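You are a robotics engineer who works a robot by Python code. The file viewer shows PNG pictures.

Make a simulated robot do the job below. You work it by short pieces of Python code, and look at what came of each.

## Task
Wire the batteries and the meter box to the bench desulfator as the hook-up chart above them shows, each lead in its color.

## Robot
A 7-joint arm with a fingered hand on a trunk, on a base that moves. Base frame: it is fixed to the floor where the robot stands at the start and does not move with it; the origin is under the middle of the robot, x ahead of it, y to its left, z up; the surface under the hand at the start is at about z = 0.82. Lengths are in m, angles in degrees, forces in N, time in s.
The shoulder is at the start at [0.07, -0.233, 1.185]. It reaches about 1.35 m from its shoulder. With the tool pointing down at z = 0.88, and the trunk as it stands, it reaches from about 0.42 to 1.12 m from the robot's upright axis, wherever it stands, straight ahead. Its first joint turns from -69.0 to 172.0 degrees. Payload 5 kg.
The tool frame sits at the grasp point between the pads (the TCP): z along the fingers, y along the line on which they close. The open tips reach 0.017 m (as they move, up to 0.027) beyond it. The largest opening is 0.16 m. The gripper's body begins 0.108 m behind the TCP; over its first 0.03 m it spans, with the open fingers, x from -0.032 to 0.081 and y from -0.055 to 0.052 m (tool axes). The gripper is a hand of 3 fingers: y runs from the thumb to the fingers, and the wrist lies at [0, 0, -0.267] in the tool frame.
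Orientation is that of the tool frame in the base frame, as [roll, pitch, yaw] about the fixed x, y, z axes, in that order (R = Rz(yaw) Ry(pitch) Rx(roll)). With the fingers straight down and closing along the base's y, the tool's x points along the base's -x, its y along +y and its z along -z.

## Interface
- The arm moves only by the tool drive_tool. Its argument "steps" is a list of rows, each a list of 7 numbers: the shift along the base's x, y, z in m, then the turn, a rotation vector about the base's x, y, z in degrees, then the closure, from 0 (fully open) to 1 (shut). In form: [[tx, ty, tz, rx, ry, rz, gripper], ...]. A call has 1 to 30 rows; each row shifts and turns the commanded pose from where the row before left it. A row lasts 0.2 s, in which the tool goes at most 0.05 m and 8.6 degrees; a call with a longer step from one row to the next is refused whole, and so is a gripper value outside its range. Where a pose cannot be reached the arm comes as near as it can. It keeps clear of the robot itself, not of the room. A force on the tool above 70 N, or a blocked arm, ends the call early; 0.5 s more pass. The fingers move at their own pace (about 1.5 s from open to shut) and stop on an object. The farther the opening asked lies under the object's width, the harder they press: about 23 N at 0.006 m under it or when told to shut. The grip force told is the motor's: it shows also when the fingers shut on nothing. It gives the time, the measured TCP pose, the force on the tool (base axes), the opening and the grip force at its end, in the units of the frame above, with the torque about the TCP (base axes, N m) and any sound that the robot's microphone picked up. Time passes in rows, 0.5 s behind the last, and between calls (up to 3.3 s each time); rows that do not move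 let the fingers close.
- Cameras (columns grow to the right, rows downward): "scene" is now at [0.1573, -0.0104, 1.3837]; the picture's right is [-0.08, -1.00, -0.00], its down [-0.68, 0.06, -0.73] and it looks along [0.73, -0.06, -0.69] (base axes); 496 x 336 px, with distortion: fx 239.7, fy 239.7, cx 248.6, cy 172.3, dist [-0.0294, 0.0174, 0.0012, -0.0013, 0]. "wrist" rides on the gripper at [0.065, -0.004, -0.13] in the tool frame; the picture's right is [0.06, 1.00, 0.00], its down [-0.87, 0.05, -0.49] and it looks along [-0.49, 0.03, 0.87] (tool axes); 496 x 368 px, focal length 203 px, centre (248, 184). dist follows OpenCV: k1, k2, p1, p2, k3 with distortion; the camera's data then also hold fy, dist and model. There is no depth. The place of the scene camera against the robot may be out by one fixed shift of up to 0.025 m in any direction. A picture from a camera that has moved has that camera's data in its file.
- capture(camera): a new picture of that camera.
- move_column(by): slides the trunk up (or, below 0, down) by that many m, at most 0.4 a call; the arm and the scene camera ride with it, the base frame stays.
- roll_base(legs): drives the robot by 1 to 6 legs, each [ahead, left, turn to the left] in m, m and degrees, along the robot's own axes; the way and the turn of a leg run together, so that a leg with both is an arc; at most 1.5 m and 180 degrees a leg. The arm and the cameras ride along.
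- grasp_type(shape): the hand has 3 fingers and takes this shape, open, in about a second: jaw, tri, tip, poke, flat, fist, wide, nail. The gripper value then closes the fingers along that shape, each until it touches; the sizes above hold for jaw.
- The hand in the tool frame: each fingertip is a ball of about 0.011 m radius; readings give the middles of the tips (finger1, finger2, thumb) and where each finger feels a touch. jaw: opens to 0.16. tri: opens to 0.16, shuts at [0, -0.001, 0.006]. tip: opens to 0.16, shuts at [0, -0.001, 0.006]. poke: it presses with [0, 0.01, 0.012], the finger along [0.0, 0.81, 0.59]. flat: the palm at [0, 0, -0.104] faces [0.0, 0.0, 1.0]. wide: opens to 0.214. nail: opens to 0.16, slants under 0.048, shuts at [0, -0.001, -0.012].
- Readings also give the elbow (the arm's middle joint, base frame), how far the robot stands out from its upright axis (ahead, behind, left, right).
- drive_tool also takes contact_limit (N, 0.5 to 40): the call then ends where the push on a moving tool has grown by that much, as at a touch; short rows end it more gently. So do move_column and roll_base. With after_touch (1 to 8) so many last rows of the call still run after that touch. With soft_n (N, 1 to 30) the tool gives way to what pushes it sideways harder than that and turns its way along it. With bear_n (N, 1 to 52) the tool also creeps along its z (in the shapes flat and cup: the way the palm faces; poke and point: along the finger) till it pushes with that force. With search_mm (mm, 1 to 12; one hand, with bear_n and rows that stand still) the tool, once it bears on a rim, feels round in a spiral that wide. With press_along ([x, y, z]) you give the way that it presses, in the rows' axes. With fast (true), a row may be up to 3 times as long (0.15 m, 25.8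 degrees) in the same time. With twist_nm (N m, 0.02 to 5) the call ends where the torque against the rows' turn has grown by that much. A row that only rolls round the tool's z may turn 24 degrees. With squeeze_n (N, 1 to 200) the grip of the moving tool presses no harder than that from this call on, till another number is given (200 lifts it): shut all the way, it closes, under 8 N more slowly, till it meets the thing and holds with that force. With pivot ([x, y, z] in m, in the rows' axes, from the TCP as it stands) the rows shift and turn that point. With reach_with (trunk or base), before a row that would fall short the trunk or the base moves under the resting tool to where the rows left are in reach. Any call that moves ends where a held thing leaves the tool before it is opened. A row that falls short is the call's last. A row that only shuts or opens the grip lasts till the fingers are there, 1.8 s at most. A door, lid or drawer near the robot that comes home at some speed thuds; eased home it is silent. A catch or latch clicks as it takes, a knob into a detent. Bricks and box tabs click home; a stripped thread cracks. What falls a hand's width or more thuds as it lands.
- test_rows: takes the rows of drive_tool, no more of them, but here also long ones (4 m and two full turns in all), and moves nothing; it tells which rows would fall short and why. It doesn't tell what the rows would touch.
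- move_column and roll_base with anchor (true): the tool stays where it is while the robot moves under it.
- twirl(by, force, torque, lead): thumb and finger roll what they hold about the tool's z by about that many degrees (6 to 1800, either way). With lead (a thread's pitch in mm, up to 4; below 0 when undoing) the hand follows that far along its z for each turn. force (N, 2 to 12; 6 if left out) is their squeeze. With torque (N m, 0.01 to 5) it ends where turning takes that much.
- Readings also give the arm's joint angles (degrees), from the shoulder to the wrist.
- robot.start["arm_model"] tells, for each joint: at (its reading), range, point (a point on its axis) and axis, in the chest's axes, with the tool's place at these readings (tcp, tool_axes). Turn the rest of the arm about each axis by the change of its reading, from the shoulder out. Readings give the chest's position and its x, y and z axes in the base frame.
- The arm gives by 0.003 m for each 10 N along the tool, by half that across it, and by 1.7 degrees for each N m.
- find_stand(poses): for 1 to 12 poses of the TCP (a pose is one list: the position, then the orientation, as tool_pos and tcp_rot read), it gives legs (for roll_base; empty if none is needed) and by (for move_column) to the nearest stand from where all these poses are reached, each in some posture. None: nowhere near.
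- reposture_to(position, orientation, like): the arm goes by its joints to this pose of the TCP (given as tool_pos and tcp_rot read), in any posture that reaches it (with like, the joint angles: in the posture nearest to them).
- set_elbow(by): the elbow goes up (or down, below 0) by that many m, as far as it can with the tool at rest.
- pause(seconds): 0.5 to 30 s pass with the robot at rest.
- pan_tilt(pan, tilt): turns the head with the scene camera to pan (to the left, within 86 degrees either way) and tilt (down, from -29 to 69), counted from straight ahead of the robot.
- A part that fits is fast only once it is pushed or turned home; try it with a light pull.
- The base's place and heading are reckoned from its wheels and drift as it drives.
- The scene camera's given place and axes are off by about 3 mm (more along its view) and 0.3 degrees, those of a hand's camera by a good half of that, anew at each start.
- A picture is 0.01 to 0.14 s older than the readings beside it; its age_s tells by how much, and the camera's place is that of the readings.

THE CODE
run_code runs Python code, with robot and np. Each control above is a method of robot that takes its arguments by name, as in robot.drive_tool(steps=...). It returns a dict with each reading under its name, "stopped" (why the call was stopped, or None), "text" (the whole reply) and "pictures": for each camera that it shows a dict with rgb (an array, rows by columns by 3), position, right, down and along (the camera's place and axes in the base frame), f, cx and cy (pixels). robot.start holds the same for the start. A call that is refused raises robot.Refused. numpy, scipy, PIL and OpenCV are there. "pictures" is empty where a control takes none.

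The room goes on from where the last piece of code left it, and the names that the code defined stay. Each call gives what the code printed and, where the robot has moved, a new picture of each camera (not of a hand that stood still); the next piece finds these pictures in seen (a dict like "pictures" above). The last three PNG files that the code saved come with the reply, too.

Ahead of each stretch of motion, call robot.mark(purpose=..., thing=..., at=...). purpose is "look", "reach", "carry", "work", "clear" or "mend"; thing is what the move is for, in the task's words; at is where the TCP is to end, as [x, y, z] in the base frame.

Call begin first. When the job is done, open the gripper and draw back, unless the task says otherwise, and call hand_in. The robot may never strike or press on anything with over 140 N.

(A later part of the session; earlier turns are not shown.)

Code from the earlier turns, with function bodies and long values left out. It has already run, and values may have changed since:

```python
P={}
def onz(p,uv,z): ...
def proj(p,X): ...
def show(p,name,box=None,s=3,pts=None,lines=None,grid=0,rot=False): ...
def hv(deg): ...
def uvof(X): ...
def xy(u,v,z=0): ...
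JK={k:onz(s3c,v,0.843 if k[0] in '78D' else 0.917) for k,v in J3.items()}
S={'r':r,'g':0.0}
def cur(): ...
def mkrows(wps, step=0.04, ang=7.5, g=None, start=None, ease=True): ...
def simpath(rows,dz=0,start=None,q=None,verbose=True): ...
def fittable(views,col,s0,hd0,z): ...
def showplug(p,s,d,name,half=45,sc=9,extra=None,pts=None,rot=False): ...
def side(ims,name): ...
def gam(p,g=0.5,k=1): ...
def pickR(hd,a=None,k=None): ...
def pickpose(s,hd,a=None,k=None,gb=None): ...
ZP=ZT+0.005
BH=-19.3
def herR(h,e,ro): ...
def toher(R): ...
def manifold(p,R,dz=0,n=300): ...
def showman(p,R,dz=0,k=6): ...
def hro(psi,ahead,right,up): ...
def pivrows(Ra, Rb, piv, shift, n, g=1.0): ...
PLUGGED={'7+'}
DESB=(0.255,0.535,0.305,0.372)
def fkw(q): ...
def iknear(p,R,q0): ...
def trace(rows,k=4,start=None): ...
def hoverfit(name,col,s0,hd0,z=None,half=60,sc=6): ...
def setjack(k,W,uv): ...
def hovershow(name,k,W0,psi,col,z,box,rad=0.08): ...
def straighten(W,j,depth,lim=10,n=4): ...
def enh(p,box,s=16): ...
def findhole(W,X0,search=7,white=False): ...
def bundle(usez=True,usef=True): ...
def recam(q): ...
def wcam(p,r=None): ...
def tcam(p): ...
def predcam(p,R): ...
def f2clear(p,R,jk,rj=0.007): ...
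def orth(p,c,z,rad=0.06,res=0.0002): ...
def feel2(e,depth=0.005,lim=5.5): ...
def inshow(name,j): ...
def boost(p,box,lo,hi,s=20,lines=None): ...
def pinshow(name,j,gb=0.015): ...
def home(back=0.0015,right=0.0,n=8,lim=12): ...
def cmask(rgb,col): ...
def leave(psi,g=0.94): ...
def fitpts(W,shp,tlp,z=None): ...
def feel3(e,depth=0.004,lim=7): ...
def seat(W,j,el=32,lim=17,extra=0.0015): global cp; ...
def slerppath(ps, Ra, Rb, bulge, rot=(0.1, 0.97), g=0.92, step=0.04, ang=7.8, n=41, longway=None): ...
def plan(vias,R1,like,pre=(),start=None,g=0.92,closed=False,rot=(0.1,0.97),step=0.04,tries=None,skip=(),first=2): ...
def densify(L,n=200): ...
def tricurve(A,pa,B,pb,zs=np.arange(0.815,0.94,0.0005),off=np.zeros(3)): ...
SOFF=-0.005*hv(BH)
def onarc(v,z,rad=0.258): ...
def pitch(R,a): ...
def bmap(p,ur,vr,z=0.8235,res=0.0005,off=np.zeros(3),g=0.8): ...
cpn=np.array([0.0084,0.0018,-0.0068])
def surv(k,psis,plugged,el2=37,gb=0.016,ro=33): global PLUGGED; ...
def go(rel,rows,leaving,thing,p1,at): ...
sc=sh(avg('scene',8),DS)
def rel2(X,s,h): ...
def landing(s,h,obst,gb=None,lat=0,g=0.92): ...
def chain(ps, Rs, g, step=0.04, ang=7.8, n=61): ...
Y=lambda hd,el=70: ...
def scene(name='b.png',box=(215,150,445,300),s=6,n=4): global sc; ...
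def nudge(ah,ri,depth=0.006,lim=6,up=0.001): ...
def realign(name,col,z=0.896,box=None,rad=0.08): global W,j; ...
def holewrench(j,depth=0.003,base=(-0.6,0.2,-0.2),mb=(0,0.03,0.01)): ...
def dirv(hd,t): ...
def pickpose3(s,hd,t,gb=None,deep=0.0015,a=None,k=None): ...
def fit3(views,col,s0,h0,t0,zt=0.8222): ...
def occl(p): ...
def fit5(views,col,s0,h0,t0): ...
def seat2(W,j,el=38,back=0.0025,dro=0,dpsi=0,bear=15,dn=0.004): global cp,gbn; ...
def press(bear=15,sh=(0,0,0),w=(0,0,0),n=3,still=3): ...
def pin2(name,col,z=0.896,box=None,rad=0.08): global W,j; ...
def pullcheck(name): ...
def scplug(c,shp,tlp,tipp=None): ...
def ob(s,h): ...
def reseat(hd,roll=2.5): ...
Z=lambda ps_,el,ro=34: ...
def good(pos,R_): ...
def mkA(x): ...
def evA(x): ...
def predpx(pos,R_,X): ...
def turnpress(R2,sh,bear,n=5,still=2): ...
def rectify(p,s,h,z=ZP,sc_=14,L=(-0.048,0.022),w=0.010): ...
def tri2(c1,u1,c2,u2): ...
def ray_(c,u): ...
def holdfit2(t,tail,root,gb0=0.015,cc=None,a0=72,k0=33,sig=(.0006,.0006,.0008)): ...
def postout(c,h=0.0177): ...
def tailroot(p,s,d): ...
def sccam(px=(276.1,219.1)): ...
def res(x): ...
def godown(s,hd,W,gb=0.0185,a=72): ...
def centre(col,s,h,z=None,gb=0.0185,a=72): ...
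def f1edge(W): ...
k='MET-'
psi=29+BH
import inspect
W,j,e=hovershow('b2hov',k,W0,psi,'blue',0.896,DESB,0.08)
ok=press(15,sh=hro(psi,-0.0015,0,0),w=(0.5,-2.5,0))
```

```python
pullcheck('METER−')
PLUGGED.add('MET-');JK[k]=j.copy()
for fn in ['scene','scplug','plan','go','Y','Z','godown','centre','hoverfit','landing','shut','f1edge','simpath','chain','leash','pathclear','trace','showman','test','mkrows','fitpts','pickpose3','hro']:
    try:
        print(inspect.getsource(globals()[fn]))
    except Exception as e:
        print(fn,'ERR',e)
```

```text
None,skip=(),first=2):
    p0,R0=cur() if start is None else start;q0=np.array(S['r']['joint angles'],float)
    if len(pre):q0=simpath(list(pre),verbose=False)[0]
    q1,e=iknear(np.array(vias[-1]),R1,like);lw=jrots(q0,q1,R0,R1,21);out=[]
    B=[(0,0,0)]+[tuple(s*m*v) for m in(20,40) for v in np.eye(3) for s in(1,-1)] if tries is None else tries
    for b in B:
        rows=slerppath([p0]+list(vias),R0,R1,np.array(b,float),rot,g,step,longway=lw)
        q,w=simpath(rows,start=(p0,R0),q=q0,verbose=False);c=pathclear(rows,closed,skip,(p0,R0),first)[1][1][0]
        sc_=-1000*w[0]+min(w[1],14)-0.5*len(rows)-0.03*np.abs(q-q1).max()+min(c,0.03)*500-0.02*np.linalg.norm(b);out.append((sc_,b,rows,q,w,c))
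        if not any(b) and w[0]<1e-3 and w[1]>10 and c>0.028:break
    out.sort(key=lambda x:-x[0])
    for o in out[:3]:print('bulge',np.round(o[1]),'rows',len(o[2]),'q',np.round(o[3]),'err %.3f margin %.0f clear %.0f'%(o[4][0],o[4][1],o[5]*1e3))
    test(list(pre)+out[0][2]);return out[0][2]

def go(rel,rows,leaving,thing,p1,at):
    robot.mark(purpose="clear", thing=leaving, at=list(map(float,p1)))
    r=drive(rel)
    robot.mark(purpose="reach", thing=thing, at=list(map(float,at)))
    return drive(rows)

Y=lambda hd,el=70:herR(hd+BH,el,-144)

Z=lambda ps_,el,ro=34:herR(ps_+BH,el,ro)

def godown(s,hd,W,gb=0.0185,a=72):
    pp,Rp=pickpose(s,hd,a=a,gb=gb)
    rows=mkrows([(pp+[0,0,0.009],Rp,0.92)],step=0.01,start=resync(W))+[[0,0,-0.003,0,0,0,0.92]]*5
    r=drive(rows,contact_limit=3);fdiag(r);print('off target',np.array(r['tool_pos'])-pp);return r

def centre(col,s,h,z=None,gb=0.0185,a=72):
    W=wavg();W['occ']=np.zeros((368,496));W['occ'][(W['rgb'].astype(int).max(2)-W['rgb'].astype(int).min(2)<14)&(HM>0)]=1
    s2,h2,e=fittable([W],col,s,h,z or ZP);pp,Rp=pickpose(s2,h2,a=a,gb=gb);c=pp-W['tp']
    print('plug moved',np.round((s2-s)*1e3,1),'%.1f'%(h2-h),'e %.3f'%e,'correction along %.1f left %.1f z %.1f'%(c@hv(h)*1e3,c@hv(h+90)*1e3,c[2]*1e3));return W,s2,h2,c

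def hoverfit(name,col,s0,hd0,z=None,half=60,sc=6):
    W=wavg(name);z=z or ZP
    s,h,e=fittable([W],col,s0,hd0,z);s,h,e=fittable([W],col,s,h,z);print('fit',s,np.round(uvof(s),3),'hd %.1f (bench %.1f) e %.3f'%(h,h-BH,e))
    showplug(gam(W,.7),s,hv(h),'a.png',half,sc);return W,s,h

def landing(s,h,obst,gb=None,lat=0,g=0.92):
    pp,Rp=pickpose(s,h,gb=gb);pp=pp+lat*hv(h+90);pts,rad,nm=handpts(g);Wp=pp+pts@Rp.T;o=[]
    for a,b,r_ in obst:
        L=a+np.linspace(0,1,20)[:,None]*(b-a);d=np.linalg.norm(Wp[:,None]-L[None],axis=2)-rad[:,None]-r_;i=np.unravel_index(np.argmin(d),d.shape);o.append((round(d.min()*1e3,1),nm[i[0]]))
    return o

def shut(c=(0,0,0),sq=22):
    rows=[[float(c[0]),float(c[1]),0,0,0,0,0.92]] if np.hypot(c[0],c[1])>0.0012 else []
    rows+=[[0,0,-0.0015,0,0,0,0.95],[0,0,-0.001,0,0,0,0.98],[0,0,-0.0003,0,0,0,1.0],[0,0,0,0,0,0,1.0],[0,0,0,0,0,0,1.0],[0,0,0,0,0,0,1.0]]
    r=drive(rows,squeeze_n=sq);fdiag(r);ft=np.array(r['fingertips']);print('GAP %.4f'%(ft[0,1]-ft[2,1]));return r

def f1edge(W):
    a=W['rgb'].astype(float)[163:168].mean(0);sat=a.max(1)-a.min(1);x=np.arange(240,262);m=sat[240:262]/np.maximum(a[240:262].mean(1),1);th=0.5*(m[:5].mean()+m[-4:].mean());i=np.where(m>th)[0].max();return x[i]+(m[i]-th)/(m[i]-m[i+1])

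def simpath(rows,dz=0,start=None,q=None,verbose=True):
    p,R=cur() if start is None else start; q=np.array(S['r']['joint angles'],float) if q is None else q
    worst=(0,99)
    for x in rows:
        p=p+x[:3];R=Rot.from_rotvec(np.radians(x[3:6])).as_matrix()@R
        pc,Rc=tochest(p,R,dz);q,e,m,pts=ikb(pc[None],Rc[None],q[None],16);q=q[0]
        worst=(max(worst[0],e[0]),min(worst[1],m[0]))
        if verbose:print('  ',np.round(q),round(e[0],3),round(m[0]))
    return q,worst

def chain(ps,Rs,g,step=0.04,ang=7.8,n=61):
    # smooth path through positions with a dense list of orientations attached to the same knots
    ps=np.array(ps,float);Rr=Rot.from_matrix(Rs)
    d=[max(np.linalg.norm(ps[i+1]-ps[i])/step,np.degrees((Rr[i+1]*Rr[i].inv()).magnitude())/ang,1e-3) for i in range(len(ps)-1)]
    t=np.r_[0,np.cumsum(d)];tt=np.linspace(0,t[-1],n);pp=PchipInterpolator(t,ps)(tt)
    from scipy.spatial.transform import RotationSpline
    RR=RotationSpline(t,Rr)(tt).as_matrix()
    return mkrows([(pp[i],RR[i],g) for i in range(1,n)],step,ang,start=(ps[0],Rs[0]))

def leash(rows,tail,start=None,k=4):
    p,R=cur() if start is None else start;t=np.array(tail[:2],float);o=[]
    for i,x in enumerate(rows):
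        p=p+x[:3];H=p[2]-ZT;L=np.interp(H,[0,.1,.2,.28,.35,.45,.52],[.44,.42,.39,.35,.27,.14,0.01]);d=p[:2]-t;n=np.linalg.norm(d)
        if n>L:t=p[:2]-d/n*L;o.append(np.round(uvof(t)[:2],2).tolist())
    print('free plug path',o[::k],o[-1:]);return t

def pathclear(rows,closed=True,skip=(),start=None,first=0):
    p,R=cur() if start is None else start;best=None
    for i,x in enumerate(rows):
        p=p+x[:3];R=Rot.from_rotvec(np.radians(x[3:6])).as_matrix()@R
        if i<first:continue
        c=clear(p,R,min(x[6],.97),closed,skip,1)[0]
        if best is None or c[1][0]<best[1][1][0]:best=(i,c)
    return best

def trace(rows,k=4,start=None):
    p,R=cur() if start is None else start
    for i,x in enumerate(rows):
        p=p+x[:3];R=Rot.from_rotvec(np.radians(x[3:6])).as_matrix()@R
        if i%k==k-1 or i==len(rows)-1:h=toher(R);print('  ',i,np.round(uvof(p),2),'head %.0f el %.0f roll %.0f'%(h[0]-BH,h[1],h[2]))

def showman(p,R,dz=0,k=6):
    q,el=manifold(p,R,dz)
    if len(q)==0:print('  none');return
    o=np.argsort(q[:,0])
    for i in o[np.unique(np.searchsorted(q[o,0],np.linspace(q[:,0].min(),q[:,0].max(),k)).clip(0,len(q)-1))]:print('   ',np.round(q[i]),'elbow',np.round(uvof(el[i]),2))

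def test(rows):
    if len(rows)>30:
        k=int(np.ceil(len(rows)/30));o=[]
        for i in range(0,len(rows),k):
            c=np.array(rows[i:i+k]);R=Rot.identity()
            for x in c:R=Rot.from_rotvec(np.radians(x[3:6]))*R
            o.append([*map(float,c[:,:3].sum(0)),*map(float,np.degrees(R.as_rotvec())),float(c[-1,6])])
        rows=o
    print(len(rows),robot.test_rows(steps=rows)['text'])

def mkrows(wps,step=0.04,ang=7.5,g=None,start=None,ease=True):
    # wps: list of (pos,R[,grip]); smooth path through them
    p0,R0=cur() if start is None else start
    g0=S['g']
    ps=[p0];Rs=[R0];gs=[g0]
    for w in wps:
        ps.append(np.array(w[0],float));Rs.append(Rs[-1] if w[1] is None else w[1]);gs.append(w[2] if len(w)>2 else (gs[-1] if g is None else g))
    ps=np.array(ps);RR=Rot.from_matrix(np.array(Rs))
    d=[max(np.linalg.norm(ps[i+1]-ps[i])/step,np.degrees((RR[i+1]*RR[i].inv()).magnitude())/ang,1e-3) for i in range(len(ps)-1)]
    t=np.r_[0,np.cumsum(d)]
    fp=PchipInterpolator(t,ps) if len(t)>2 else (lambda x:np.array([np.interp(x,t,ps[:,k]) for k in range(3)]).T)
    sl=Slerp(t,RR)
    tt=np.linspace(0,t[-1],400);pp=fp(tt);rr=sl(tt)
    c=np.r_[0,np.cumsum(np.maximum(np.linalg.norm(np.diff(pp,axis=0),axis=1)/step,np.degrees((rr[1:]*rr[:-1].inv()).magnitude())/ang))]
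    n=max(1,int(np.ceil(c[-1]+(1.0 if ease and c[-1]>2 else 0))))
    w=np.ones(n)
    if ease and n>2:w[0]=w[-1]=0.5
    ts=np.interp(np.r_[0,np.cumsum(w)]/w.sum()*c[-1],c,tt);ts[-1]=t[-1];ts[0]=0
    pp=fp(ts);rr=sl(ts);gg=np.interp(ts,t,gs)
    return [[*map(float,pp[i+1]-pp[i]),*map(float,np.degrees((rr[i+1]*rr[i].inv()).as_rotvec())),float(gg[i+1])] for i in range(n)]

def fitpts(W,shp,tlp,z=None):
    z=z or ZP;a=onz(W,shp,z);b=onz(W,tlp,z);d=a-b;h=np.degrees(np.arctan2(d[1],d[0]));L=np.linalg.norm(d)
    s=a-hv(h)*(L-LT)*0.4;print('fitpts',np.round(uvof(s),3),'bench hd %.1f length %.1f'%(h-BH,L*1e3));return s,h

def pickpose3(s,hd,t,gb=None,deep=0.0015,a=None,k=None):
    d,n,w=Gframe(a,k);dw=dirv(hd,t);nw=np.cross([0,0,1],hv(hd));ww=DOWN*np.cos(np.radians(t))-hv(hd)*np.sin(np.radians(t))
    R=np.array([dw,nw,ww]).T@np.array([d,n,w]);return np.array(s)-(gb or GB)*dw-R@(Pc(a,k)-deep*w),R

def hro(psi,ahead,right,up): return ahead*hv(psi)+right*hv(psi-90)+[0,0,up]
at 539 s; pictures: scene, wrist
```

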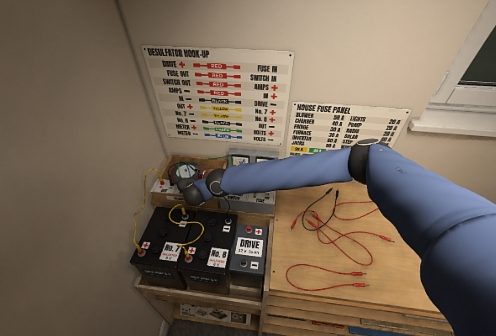

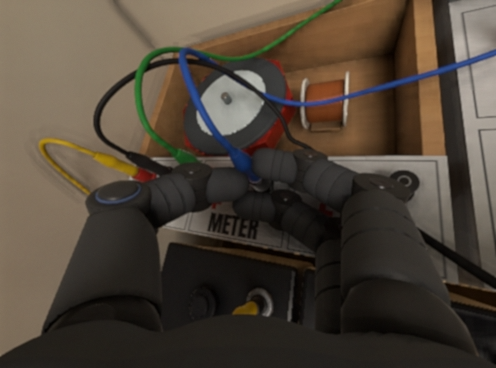

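```python
print(S['r']['text'][:900])
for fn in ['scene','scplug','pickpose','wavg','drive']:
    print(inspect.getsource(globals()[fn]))
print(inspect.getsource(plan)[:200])
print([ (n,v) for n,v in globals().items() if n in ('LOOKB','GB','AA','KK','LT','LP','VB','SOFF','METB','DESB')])
scene('b.png',(275,175,410,305),8,12)
```

```text
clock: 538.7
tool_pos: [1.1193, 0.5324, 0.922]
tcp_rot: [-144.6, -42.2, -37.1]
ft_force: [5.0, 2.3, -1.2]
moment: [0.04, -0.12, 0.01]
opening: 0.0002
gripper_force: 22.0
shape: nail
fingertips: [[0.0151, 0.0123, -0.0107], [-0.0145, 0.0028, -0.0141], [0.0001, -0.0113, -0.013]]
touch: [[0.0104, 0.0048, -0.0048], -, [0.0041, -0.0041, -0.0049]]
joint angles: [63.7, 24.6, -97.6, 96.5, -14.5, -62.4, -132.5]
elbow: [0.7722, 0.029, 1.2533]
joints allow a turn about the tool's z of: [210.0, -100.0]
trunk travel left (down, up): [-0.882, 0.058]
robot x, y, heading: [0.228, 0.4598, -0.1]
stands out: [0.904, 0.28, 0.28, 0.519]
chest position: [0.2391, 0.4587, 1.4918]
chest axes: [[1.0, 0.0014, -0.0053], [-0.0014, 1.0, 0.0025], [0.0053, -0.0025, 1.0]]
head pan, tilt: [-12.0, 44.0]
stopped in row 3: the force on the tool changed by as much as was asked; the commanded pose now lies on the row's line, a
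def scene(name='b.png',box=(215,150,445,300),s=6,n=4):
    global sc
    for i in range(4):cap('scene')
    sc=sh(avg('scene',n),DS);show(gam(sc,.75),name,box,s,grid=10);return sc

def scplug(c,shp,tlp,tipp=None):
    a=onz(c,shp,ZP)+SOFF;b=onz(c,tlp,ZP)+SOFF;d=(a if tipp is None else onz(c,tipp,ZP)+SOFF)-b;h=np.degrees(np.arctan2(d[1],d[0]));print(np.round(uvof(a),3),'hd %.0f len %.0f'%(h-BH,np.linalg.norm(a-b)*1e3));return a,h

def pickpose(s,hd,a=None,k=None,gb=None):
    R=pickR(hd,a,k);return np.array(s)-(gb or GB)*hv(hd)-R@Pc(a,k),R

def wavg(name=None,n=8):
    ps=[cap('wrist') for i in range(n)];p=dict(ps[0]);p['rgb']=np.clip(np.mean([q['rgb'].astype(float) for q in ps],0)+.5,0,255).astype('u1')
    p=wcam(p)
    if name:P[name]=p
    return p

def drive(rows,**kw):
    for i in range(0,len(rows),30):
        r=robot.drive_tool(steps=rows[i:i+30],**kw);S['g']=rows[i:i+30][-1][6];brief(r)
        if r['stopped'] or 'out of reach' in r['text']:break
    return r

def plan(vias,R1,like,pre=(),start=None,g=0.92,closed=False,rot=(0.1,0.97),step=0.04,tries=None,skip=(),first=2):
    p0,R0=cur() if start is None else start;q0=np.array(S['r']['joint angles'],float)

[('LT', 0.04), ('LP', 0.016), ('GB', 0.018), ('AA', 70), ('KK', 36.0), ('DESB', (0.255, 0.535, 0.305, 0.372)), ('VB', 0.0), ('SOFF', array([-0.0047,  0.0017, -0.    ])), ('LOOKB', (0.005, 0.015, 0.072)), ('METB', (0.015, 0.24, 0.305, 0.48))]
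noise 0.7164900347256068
at 539 s; pictures: b.png
```

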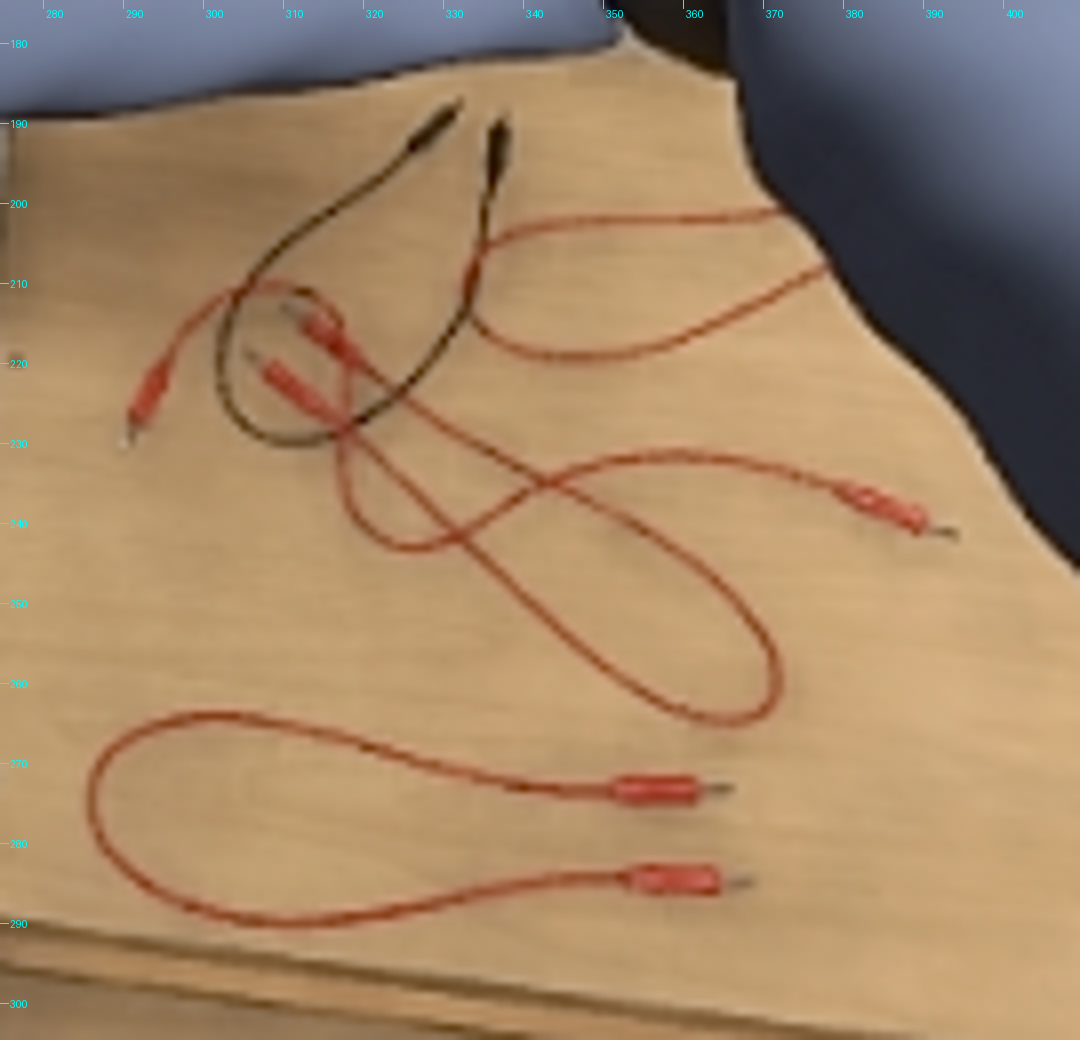

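```python
base=set(PLUGGED)
surv('SWI',[-15,-5,5,15],base|{'A+','SWO'})
surv('FUI',[0,8,16,24],base|{'A+','SWO','FUO','SWI'})
surv('IN+',[25,33,40],base|{'A+','SWO','SWI'})
surv('A-',[30,40,50],base|{'A+','SWO','SWI','FUO','FUI'})
surv('IN-',[20,26,32],base|{'IN+','SWI','SWO'})
surv('SWI',[16,22,28],base|{'IN+','IN-'})
```

```text
SWI -15 | entry boxes:6(f2m) SWOplug:19(f1m) SWO:24(f1m) | home boxes:3(f2m) toggle:19(f1d) SWOplug:20(f1m) | open boxes:-3(f2m) toggle:18(f1n)
SWI -5 | entry boxes:5(f2p) SWOplug:13(f1m) SWO:19(f1m) | home boxes:3(f2m) SWOplug:14(f1m) SWO:16(f1m) | open boxes:-3(f2m) SWOplug:13(f1m)
SWI 5 | entry boxes:3(f2p) SWOplug:8(f1m) SWO:15(f1m) | home boxes:3(f2m) SWOplug:8(f1m) SWO:11(f1m) | open boxes:-3(f2m) SWOplug:6(f1m)
SWI 15 | entry SWOplug:2(f1m) boxes:3(f2p) SWO:12(f1m) | home SWOplug:3(f1m) boxes:3(f2m) SWO:7(f1m) | open boxes:-3(f2m) SWOplug:-0(f1m)
FUI 0 | entry boxes:4(f2p) SWOplug:8(thm) FUOplug:10(f1m) | home boxes:3(f2m) SWOplug:3(thm) FUOplug:11(f1m) | open boxes:-3(f2m) SWOplug:-0(thm)
FUI 8 | entry boxes:3(f2p) FUOplug:6(f1m) SWOplug:11(thm) | home boxes:3(f2m) FUOplug:6(f1m) SWOplug:6(thm) | open boxes:-3(f2m) SWOplug:3(thm)
FUI 16 | entry FUOplug:1(f1m) boxes:3(f2p) FUO:12(f1m) | home FUOplug:2(f1m) boxes:3(f2m) FUO:6(f1m) | open boxes:-3(f2m) FUOplug:-1(f1m)
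FUI 24 | entry FUOplug:-4(f1m) boxes:3(f2p) FUO:10(f1m) | home FUOplug:-4(f1m) boxes:3(f2m) FUO:5(f1m) | open FUOplug:-6(f1m) boxes:-3(f2m)
IN+ 25 | entry boxes:3(f2p) IN-:10(f1m) MET-plug:12(thm) | home IN-:2(f1m) boxes:3(f2m) MET-plug:7(thm) | open boxes:-3(f2m) IN-:0(f1m)
IN+ 33 | entry boxes:3(f2p) IN-:8(f2m) MET-plug:17(thm) | home IN-:2(f1m) boxes:3(f2m) MET-plug:11(thm) | open boxes:-3(f2m) IN-:0(f1m)
IN+ 40 | entry IN-:3(f2m) boxes:3(f2p) SWIplug:21(f1p) | home IN-:2(f1m) boxes:3(f2m) MET-plug:16(thm) | open boxes:-3(f2m) IN-:-2(f2m)
A- 30 | entry boxes:6(f2m) A+plug:18(thm) FUOplug:19(palm) | home boxes:3(f2m) A+plug:13(thm) meters:20(f1d) | open boxes:-3(f2m) A+plug:10(thm)
A- 40 | entry boxes:6(f2m) meters:15(f1m) FUOplug:22(thp) | home boxes:3(f2m) meters:16(f1m) A+plug:19(thm) | open boxes:-3(f2m) meters:14(f1m)
A- 50 | entry boxes:7(f2m) meters:9(f1m) FUOplug:24(thp) | home boxes:3(f2m) meters:10(f1m) A+plug:25(thm) | open boxes:-3(f2m) meters:8(f1m)
IN- 20 | entry boxes:3(f2p) IN+plug:5(thm) SWIplug:9(f1m) | home IN+plug:-1(thm) boxes:3(f2m) SWIplug:9(f1m) | open IN+plug:-4(thm) boxes:-3(f2m)
IN- 26 | entry boxes:3(f2p) SWIplug:4(f1m) IN+plug:8(thm) | home IN+plug:2(thm) boxes:3(f2m) SWIplug:4(f1m) | open boxes:-3(f2m) IN+plug:0(thm)
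IN- 32 | entry SWIplug:-2(f1m) boxes:3(f2p) SWI:10(f1p) | home SWIplug:-3(f1m) boxes:3(f2m) IN+plug:6(thm) | open SWIplug:-4(f1m) boxes:-3(f2m)
SWI 16 | entry boxes:3(f2p) SWO:12(f1m) toggle:18(f1m) | home boxes:3(f2m) SWO:7(f1m) toggle:12(f1d) | open boxes:-3(f2m) SWO:3(f1m)
SWI 22 | entry boxes:3(f2p) SWO:11(f1m) toggle:15(f1m) | home boxes:3(f2m) SWO:5(f1m) toggle:10(f1d) | open boxes:-3(f2m) SWO:2(f1m)
SWI 28 | entry boxes:3(f2p) SWO:10(f1m) toggle:13(f1m) | home boxes:3(f2m) SWO:5(f1m) toggle:8(f1d) | open boxes:-3(f2m) SWO:1(f1m)
at 539 s; pictures: none, as the robot has not moved
```

```python
print(list(P.keys())[-40:])
for kk_,ps in (('SWI',3),('SWO',27),('IN-',34)):
    for el in (16,40):
        R=herR(ps+BH,el,33);pa=JK[kk_]+[0,0,0.025]-R@cpn
        print(kk_,ps,el);showman(pa,R,k=5)
surv('SWI',[0,4,8],base|{'IN+','IN-','SWO'})
surv('SWO',[15,22,27,33],base|{'A+'})
surv('A+',[24,30,36],base)
```

```text
['b1shut', 'b1shut2', 'b1shut3', 'b1re', 'b1shut4', 'b1up', 'b1mid', 'b1look', 'b1hov2', 'b1in', 'b1in2', 'b1in3', 'b1in4', 'b1in5', 'b1in6', 'b1in7', 'b1in8', 'b1in9', 'b1in10', 'b1in11', 'b1in12', 'b1in13', 'b1in14', 'b1in15', 'b1in16', 'b1in17', 'b2hov', 'b2down', 'b2shut', 'b2shut2', 'b2shut3', 'b2shut4', 'b2shut5', 'b2up', 'b2up2', 'b2look', 'b2f1', 'b2f2', 'b2s1', 'b2s2']
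SWI 3 16
    [ -3. -23.  -7. 100.  28. -15.  97.] elbow [ 0.03 -0.38  0.98]
    [ 18.  14. -57.  96.  70. -39. 127.] elbow [-0.22 -0.1   0.97]
    [  61.   20. -100.   93.  -84. -102.  -45.] elbow [-0.18  0.18  1.23]
    [  80.   12. -147.   97.   58.  -97. -145.] elbow [-0.1   0.22  1.36]
SWI 3 40
    [  7. -23. -10. 102.  54. -43.  81.] elbow [ 0.06 -0.3   0.99]
    [ 31.  19. -65.  99.  76. -76. 126.] elbow [-0.22  0.01  1.03]
    [ 54.  28. -77. 100. -67. -82. -83.] elbow [-0.26  0.15  1.19]
    [  77.   21. -110.   99.  -74.  -66.  -48.] elbow [-0.17  0.23  1.36]
    [  99.    0. -147.  101.  -58.  -46.  -24.] elbow [0.02 0.2  1.54]
SWO 27 16
    [ -6.  -8.   1. 108.  -7. -29. 116.] elbow [-0.11 -0.36  0.94]
    [ 16.  35. -55. 107.  34. -35. 153.] elbow [-0.41 -0.08  1.04]
    [ 36.  42. -85. 106.  48. -41. 165.] elbow [-0.42  0.04  1.13]
    [  56.   40. -114.  105.   59.  -49.  177.] elbow [-0.38  0.14  1.23]
    [  77.   28. -147.  104.   71.  -61. -167.] elbow [-0.25  0.22  1.34]
SWO 27 40
    [  1. -10.  -1. 111.   4. -63. 107.] elbow [-0.07 -0.31  0.94]
    [  26.   39.  -52.  111.  -11.  -61. -171.] elbow [-0.42  0.    1.1 ]
    [  52.   46.  -85.  111.  -12.  -59. -144.] elbow [-0.43  0.12  1.24]
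    [  74.   43. -113.  111.  -11.  -57. -125.] elbow [-0.38  0.19  1.36]
    [  97.   26. -147.  111.   -8.  -55.  -95.] elbow [-0.22  0.24  1.52]
IN- 34 16
    [ -1. -17.   1. 101. -12. -29. 108.] elbow [-0.02 -0.35  0.95]
    [ 20.  26. -55. 100.  26. -33. 152.] elbow [-0.33 -0.06  1.01]
    [ 40.  34. -85.  99.  39. -40. 169.] elbow [-0.34  0.07  1.12]
    [  61.   31. -116.   99.   49.  -49. -174.] elbow [-0.29  0.17  1.24]
    [  81.   19. -147.   98.   55.  -61. -151.] elbow [-0.16  0.23  1.37]
IN- 34 40
    [  6. -20.  -2. 104.  10. -61.  93.] elbow [ 0.03 -0.3   0.97]
    [  29.   28.  -51.  103.  -13.  -60. -178.] elbow [-0.32  0.01  1.06]
    [  52.   35.  -82.  103.  -17.  -56. -148.] elbow [-0.33  0.14  1.2 ]
    [  77.   32. -114.  103.  -16.  -53. -121.] elbow [-0.27  0.22  1.36]
    [  98.   13. -147.  104.  -11.  -49.  -89.] elbow [-0.1   0.24  1.54]
SWI 0 | entry boxes:4(f2p) SWOplug:10(f1m) SWO:17(f1m) | home boxes:3(f2m) SWOplug:11(f1m) IN-plug:13(thm) | open boxes:-3(f2m) SWOplug:10(f1m)
SWI 4 | entry boxes:3(f2p) SWOplug:8(f1m) SWO:16(f1m) | home boxes:3(f2m) SWOplug:9(f1m) SWO:11(f1m) | open boxes:-3(f2m) SWOplug:7(f1m)
SWI 8 | entry boxes:3(f2p) SWOplug:6(f1m) SWO:14(f1m) | home boxes:3(f2m) SWOplug:6(f1m) SWO:9(f1m) | open boxes:-3(f2m) SWOplug:4(f1m)
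SWO 15 | entry boxes:3(f2p) FUI:16(f1m) toggle:21(f2n) | home boxes:3(f2m) FUI:12(f1m) toggle:18(thn) | open boxes:-3(f2m) FUI:9(f1m)
SWO 22 | entry boxes:3(f2p) FUI:13(f1m) toggle:23(f2n) | home boxes:3(f2m) FUI:10(f1m) toggle:19(thn) | open boxes:-3(f2m) FUI:6(f1m)
SWO 27 | entry boxes:3(f2p) FUI:11(f1m) toggle:24(f2n) | home boxes:3(f2m) FUI:8(f1m) toggle:20(thn) | open boxes:-3(f2m) FUI:5(f1m)
SWO 33 | entry boxes:3(f2p) FUI:10(f1m) toggle:26(f2n) | home boxes:3(f2m) FUI:7(f1m) toggle:21(thn) | open boxes:-3(f2m) FUI:4(f1m)
A+ 24 | entry boxes:3(f2p) FUO:8(f2p) A-:10(f1m) | home boxes:3(f2m) A-:6(f1m) V-plug:14(thm) | open boxes:-3(f2m) A-:2(f1m)
A+ 30 | entry boxes:3(f2p) A-:10(f1m) FUO:14(f2p) | home boxes:3(f2m) A-:5(f1m) V-plug:18(thm) | open boxes:-3(f2m) A-:2(f1m)
A+ 36 | entry boxes:3(f2p) A-:8(f2m) meters:16(f1m) | home boxes:3(f2m) A-:5(f1m) meters:17(f1m) | open boxes:-3(f2m) A-:2(f1m)
at 539 s; pictures: none, as the robot has not moved
```

```python
print([ (a['range']) for a in robot.start['arm_model']['joints']] if 'joints' in robot.start['arm_model'] else robot.start['arm_model'])
for ps in (-12,-4,4,12):
  for like in ([71,9,-122,84,25,-70,-142],[66,22,-122,105,-25,-98,-80],[25,18,-65,96,70,-45,127]):
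    R=herR(ps+BH,16,33);pa=JK['SWI']+[0,0,0.028]-R@cpn
    q,e=iknear(pa,R,like)
    R2=herR(ps+BH,36,33);rows=pivrows(R,R2,cpn,np.array([0,0,-0.008]),5)
    q2,w=simpath(rows,start=(pa,R),q=q,verbose=False)
    print(ps,np.round(q),'e %.3f'%e,'->',np.round(q2),'err %.4f margin %.0f'%w)
print(np.round(uvof(np.array([0.298,0.227,1.4])),2))
```

```text
{'at': [119.86, 11.03, -99.51, 99.32, -81.69, 28.1, 87.9], 'range': [[-66.0, 170.0], [-23.0, 147.0], [-147.0, 147.0], [2.0, 144.0], [-84.0, 84.0], [-115.0, 115.0], [-172.0, 172.0]], 'point': [[0.0645, -0.1432, 0.0011], [0.0645, -0.2311, 0.0013], [0.2075, -0.2632, 0.0843], [0.5505, -0.3015, 0.2763], [0.6282, 0.1155, 0.2395], [0.6733, 0.1137, 0.1568], [0.6737, 0.1136, 0.1018]], 'axis': [[0.0, -1.0, 0.0018], [0.502, -0.0015, -0.8649], [0.8489, -0.1904, 0.4931], [-0.4678, 0.1637, 0.8686], [0.8776, -0.031, 0.4785], [0.0365, 0.9993, -0.0022], [0.0084, -0.0025, -1.0]], 'slides': [False, False, False, False, False, False, False], 'tcp': [0.6755, 0.113, -0.1099], 'tool_axes': [[-1.0, -0.0001, -0.0084], [0.0, 1.0, -0.0025], [0.0084, -0.0025, -1.0]]}
-12 [  73.   15. -130.   93.   38. -107. -136.] e 0.000 -> [  51.   27.  -86.   99.    8.  -97. -140.] err 0.0000 margin 11
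-12 [  61.   22. -103.   94.  -25. -106.  -96.] e 0.000 -> [  46.   25.  -75.   98.  -22.  -98. -119.] err 0.0000 margin 11
-12 [ 19.   2. -51.  87.  84. -33. 118.] e 0.000 -> [ 13. -14. -26.  93.  75. -38.  96.] err 0.0000 margin 9
-4 [  77.   15. -137.   97.   41. -102. -135.] e 0.000 -> [  51.   30.  -87.  102.    6.  -91. -141.] err 0.0000 margin 17
-4 [  67.   23. -111.   98.  -27. -101.  -90.] e 0.000 -> [  49.   28.  -78.  101.  -29.  -91. -114.] err 0.0000 margin 17
-4 [ 23.  12. -63.  91.  83. -42. 124.] e 0.000 -> [ 12.  -7. -30.  97.  71. -46.  99.] err 0.0000 margin 10
4 [  80.   15. -144.   99.   44.  -95. -134.] e 0.000 -> [  53.   33.  -89.  104.    0.  -84. -139.] err 0.0000 margin 13
4 [  75.   21. -123.  100.  -28.  -95.  -82.] e 0.000 -> [  57.   31.  -87.  103.  -38.  -83. -103.] err 0.0000 margin 23
4 [ 23.  17. -64.  96.  74. -43. 130.] e 0.000 -> [ 14.   5. -40. 100.  66. -56. 109.] err 0.0000 margin 15
12 [  85.   14. -147.  102.   36.  -89. -123.] e 0.036 -> [  58.   35.  -94.  106.   -8.  -76. -132.] err 0.0000 margin 6
12 [  84.   16. -138.  103.  -28.  -89.  -71.] e 0.000 -> [  74.   29. -111.  105.  -40.  -73.  -87.] err 0.0000 margin 13
12 [ 23.  23. -65. 100.  63. -43. 138.] e 0.000 -> [ 17.  16. -47. 104.  50. -63. 129.] err 0.0000 margin 25
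[-0.18 -0.32  1.4 ]
at 539 s; pictures: none, as the robot has not moved
```

```python
pts=[xy(-0.12,0.33,ZP),xy(-0.17,0.26,ZP),xy(-0.245,0.36,ZP)]
for n in list(P.keys())[-75:]:
    w=P[n]
    if 'tp' not in w: continue
    try:
        o=[]
        for X in pts:
            d=X-np.array(w['position']);z=d@np.array(w['along']);uv=proj(w,X)
            o.append((int(uv[0]),int(uv[1]),round(float(np.linalg.norm(d)),2)) if z>0 and 0<uv[0]<496 and 0<uv[1]<368 else None)
        if any(o):print(n,o)
    except Exception as ex:print(n,ex)
```

```text
g2hov [(410, 124, 0.24), (403, 211, 0.26), None]
g2down [(474, 106, 0.19), (472, 224, 0.23), None]
g2shut [(471, 108, 0.19), (469, 226, 0.22), None]
b1hov [(43, 309, 0.62), (88, 299, 0.56), (10, 286, 0.51)]
b1shut [(19, 353, 0.61), (70, 341, 0.55), None]
b1re [(50, 350, 0.6), (95, 339, 0.55), (11, 334, 0.49)]
b1shut4 [(66, 353, 0.61), (108, 342, 0.55), (27, 339, 0.5)]
b1up [(71, 339, 0.61), (112, 328, 0.55), (36, 322, 0.5)]
b2down [None, (473, 125, 0.23), None]
b2shut [None, (474, 128, 0.23), None]
b2shut2 [None, (478, 131, 0.22), None]
b2shut3 [None, (478, 131, 0.22), None]
b2shut4 [None, (458, 118, 0.23), None]
b2shut5 [None, (458, 117, 0.23), None]
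b2up [None, (439, 110, 0.24), None]
b2up2 [None, (440, 110, 0.24), None]
at 539 s; pictures: none, as the robot has not moved
```

```python
side([show(gam(P['g2hov'],.6),None,(340,70,496,250),5,grid=20),show(gam(P['b2up'],.6),None,(380,30,496,210),5,grid=20)],'a.png')
```

```text
at 539 s; pictures: a.png
```

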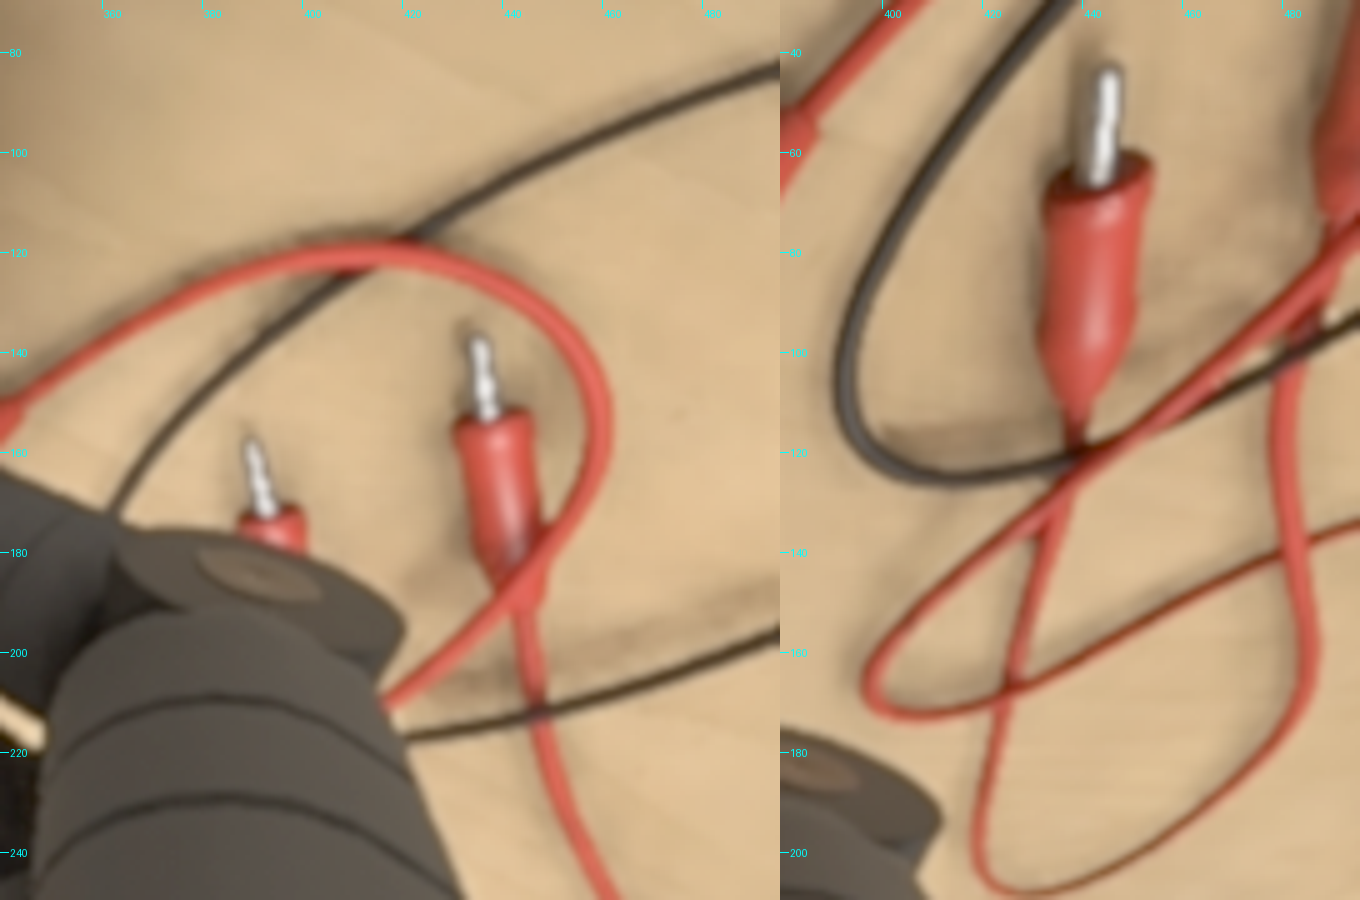

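```python
sa,ha=scplug(sc,(364.5,284.5),(352.3,284.2),(369,284.6))
sb,hb=scplug(sc,(362,273.2),(350.5,273.4),(366.3,273.1))
print('R4 left');scplug(sc,(291.3,227),(296,218.5),(290,230.3))
print('R4 turn',np.round(uvof(onz(sc,(326,243),ZP)+SOFF),3))
for s_,h_,o_,ho in((sa,ha,sb,hb),(sb,hb,sa,ha)):
    pp,Rp=pickpose(s_,h_,a=70);print(np.round(toher(Rp)));showman(pp,Rp,k=6)
    print(landing(s_,h_,[(o_+0.016*hv(ho),o_-0.04*hv(ho),0.0053)]))
print(S['r']['joint angles'])
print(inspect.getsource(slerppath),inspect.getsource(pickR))
```

```text
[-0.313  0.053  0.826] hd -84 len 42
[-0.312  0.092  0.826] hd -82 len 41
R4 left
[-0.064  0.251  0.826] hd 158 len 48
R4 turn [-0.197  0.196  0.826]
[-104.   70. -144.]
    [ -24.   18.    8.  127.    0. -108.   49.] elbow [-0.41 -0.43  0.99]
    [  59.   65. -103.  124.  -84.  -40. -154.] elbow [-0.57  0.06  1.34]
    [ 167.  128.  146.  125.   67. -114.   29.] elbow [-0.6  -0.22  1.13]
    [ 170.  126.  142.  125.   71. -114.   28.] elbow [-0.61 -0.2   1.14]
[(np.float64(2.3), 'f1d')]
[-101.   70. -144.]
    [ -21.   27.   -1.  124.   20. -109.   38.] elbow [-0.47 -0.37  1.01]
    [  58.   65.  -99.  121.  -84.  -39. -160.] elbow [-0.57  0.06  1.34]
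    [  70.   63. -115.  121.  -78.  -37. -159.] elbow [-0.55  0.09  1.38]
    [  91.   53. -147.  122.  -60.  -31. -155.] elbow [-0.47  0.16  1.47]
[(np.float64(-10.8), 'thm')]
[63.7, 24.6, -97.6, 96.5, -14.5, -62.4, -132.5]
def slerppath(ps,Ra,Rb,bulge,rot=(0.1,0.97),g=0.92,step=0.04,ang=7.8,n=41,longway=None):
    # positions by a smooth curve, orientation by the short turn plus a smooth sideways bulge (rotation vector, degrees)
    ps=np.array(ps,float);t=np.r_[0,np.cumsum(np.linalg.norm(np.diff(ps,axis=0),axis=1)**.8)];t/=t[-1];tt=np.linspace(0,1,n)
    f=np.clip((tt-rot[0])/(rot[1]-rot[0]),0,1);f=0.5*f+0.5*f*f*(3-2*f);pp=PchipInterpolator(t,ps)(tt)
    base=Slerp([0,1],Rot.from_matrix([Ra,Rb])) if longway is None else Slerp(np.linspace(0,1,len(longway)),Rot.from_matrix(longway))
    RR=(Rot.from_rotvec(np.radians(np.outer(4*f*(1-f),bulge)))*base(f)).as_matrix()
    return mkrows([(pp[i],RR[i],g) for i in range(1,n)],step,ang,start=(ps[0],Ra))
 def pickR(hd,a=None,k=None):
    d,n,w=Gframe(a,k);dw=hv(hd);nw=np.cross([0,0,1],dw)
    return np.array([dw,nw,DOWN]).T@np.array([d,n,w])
at 539 s; pictures: none, as the robot has not moved
```

```python
pp,Rp=pickpose(sa,ha,a=70)
q,el=manifold(pp,Rp,0);o=np.argsort(q[:,0]);print(np.round(q[o][(q[o,0]>40)&(q[o,0]<120)][::3]))
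for g_ in (0.92,0.93,0.94):
    print(g_,[landing(sa,ha,[(sb+0.016*hv(hb),sb-0.04*hv(hb),0.0053),(sa,sa-0.04*hv(ha),0.0053)],lat=l,g=g_) for l in (0,-0.002)])
p,R=cur();p1=p+hro(toher(R)[0],-0.016,0,0.024)
rel=[[0,0,0,0,0,0,0.955]]+mkrows([(p1,R,0.955)],step=0.012,ease=False)
ph=pp+[0,0,0.035]
print(np.round(uvof(p1),3),np.round(uvof(ph),3))
vias=[p1+hro(toher(R)[0],-0.02,0,0.06),xy(0.15,0.22,1.06),xy(-0.12,0.12,1.02),ph+[0,0,0.04],ph]
rows=plan(vias,Rp,[75,60,-122,123,-72,-35,-155],pre=rel,start=(p1,Rp if False else R))
trace(rows,3,(p1,R))
```

```text
[[  59.   65. -103.  124.  -84.  -40. -154.]
 [  59.   65. -103.  124.  -84.  -40. -154.]
 [  59.   65. -103.  124.  -84.  -40. -154.]
 [  59.   65. -103.  124.  -84.  -40. -154.]
 [  59.   65. -103.  124.  -84.  -40. -154.]
 [  59.   65. -103.  124.  -84.  -40. -154.]
 [  59.   65. -103.  124.  -84.  -40. -154.]
 [  62.   64. -108.  124.  -82.  -39. -154.]
 [  72.   62. -121.  125.  -77.  -37. -153.]
 [  83.  -23.  137.  127.   27.  -28. -123.]
 [  83.  -23.  137.  127.   27.  -28. -123.]
 [  84.   57. -138.  125.  -67.  -35. -151.]
 [  86.  -19.  142.  127.   22.  -27. -124.]
 [  88.   54. -145.  125.  -63.  -34. -150.]
 [  89.  -15.  147.  127.   17.  -27. -126.]
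 [  89.  -15.  147.  127.   17.  -27. -126.]
 [  89.  -15.  147.  127.   17.  -27. -126.]
 [  89.  -15.  147.  127.   17.  -27. -126.]
 [  89.  -15.  147.  127.   17.  -27. -126.]
 [  89.  -15.  147.  127.   17.  -27. -126.]
 [  89.  -15.  147.  127.   17.  -27. -126.]
 [  89.  -15.  147.  127.   17.  -27. -126.]
 [  89.  -15.  147.  127.   17.  -27. -126.]
 [  89.   53. -146.  125.  -62.  -34. -150.]
 [  90.   53. -147.  126.  -61.  -34. -150.]
 [  90.   53. -147.  126.  -61.  -34. -150.]
 [  90.   53. -147.  126.  -61.  -34. -150.]
 [  90.   53. -147.  126.  -61.  -34. -150.]
 [  90.   53. -147.  126.  -61.  -34. -150.]]
0.92 [[(np.float64(2.3), 'f1d'), (np.float64(2.4), 'thd')], [(np.float64(3.6), 'f1d'), (np.float64(2.6), 'f1n')]]
0.93 [[(np.float64(2.6), 'f1d'), (np.float64(1.9), 'thd')], [(np.float64(3.8), 'f1d'), (np.float64(1.9), 'f1n')]]
0.94 [[(np.float64(2.9), 'f1d'), (np.float64(1.3), 'thd')], [(np.float64(4.0), 'f1d'), (np.float64(1.3), 'f1n')]]
[0.368 0.336 0.946] [-0.305  0.048  0.858]
bulge [ 0. 20.  0.] rows 23 q [  82.   61. -130.  128.  -75.  -34. -150.] err 0.000 margin 6 clear 94
bulge [ 0. 40.  0.] rows 24 q [  83.   61. -131.  128.  -75.  -34. -150.] err 0.000 margin 6 clear 88
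bulge [20.  0.  0.] rows 23 q [  81.   61. -129.  128.  -76.  -35. -150.] err 0.000 margin 4 clear 93
27 every row is in reach
fingertips at the last pose, as now bent (base frame): [[0.628, -0.006, 0.867], [0.599, -0.016, 0.877], [0.602, 0.001, 0.869]]
   2 [0.33 0.3  1.03] head 29 el 41 roll 30
   5 [0.23 0.25 1.05] head 31 el 54 roll 22
   8 [0.12 0.21 1.06] head 31 el 69 roll 10
   11 [0.01 0.17 1.05] head 15 el 82 roll -20
   14 [-0.1   0.13  1.02] head -80 el 83 roll -125
   17 [-0.21  0.09  0.99] head -91 el 76 roll -144
   20 [-0.3   0.05  0.92] head -87 el 72 roll -145
   22 [-0.31  0.05  0.86] head -84 el 70 roll -144
at 539 s; pictures: scene, wrist
```

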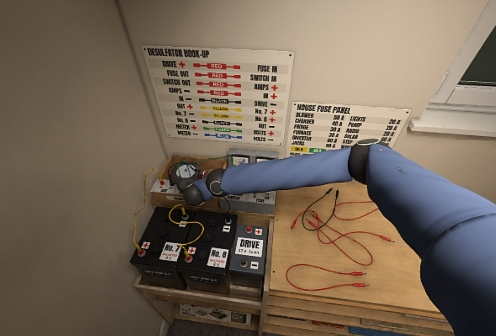

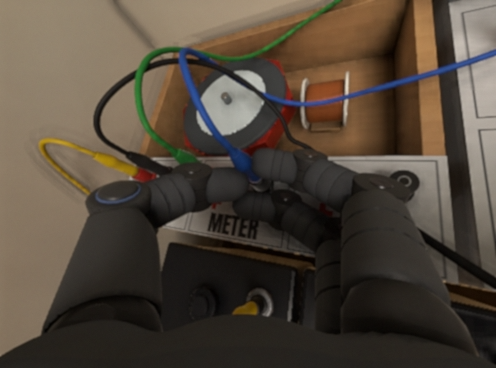

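```python
r=go(rel,rows,"blue plug in METER−","red lead's plug (for AMPS+)",p1,ph)
W,s,h=hoverfit('r1hov','red',sa,ha)
s2_,h2_,e2=fittable([W],'red',sb,hb,ZP);print('other',np.round(uvof(s2_),3),h2_-BH,e2)
print(landing(s,h,[(s2_+0.016*hv(h2_),s2_-0.04*hv(h2_),0.0053)]))
```

```text
pos [1.1017, 0.5305, 0.9462] rot [-144.6, -42.2, -37.0] F [-0.1, -0.6, -0.6] M [0.01, 0.01, 0.02] open 0.007 gf 0.0 q [63.3, 25.9, -95.0, 100.2, -18.4, -64.8, -131.0] STOP: None
    fingertips: [[0.015, 0.0142, -0.0117], [-0.0149, 0.0144, -0.0111], [0.0004, -0.0155, -0.0129]]
    joints allow a turn about the tool's z of: [210.0, -110.0]
pos [0.6089, -0.0107, 0.8585] rot [168.1, 16.5, 38.7] F [-0.9, -0.5, 1.0] M [-0.01, -0.02, 0.04] open 0.0119 gf 0.0 q [85.5, 58.9, -134.6, 129.0, -73.8, -33.6, -147.7] STOP: None
    fingertips: [[0.0147, 0.0173, -0.0116], [-0.0141, 0.0166, -0.0106], [-0.0001, -0.0184, -0.0129]]
    joints allow a turn about the tool's z of: [320.0, -20.0]
fit [ 0.6085 -0.0193  0.8255] [-0.314  0.051  0.826] hd -104.5 (bench -85.2) e 0.098
other [-0.314  0.09   0.826] -82.25542803530674 0.09986726617328541
[(np.float64(2.6), 'f1d')]
at 547 s; pictures: scene, wrist, a.png
```

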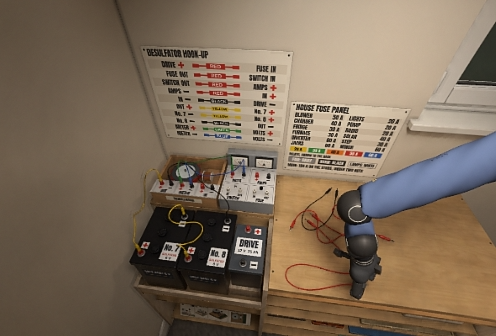

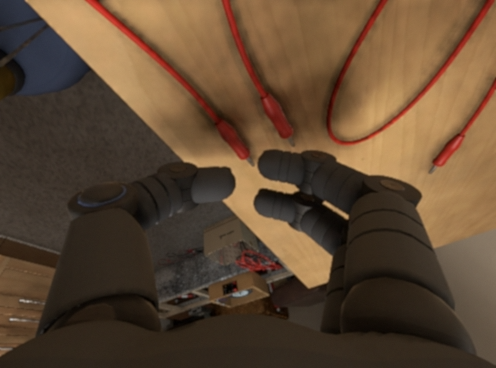

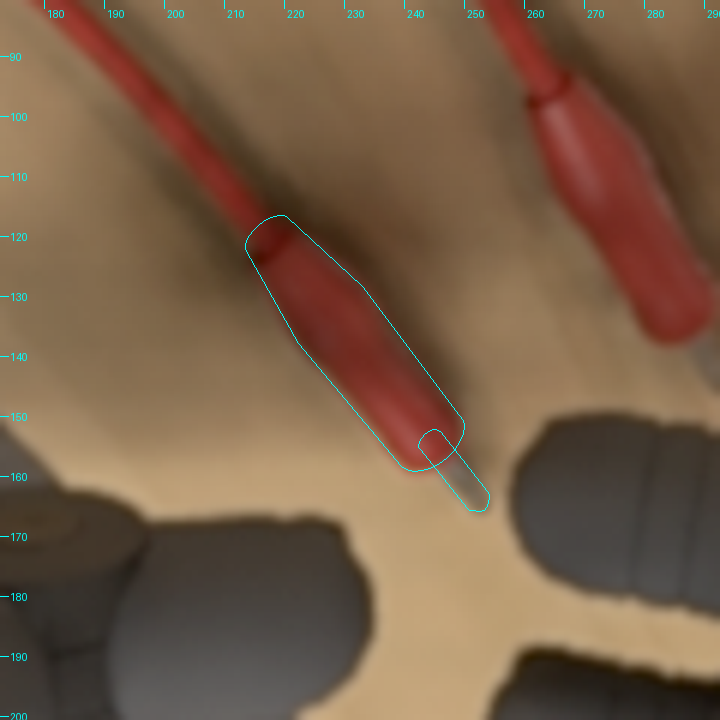

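```python
pp,Rp=pickpose(s,h,a=70,gb=.018)
robot.mark(purpose="reach", thing="red lead's plug (for AMPS+)", at=list(map(float,pp)))
r=godown(s,h,W,gb=.018,a=70)
W,s,h,c=centre('red',s,h,gb=.018,a=70)
showplug(gam(W,.7),s,hv(h),'a.png',50,7)
```

```text
pos [0.606, -0.0093, 0.8249] rot [167.9, 16.2, 37.7] F [0.1, 0.7, 1.5] M [0.06, 0.04, 0.04] open 0.0123 gf 0.1 q [81.7, 57.8, -134.3, 125.9, -70.6, -35.5, -148.7] STOP: stopped in row 9: the force on the tool changed by as much as was asked; the commanded pose now lies on the row's line, as far along as the tool got
    fingertips: [[0.0147, 0.0173, -0.0116], [-0.0141, 0.0166, -0.0106], [-0.0001, -0.0184, -0.0129]]
    touch: [-, -, [0.0068, -0.0201, -0.002]]
    joints allow a turn about the tool's z of: [320.0, -20.0]
    stopped in row 9: the force on the tool changed by as much as was asked; the commanded pose now lies on the row's line, as far along as the tool got
    f1 z 0.8352 
    f2 z 0.8421 
    th z 0.8333 ('touch rel', array([ 0.0032,  0.0017, -0.0125]), 'z 0.8208')
off target [-0.0002  0.0012  0.0017]
plug moved [0.1 0.  0. ] 0.2 e 0.114 correction along 0.2 left -0.3 z -1.0
at 550 s; pictures: scene, wrist, a.png
```

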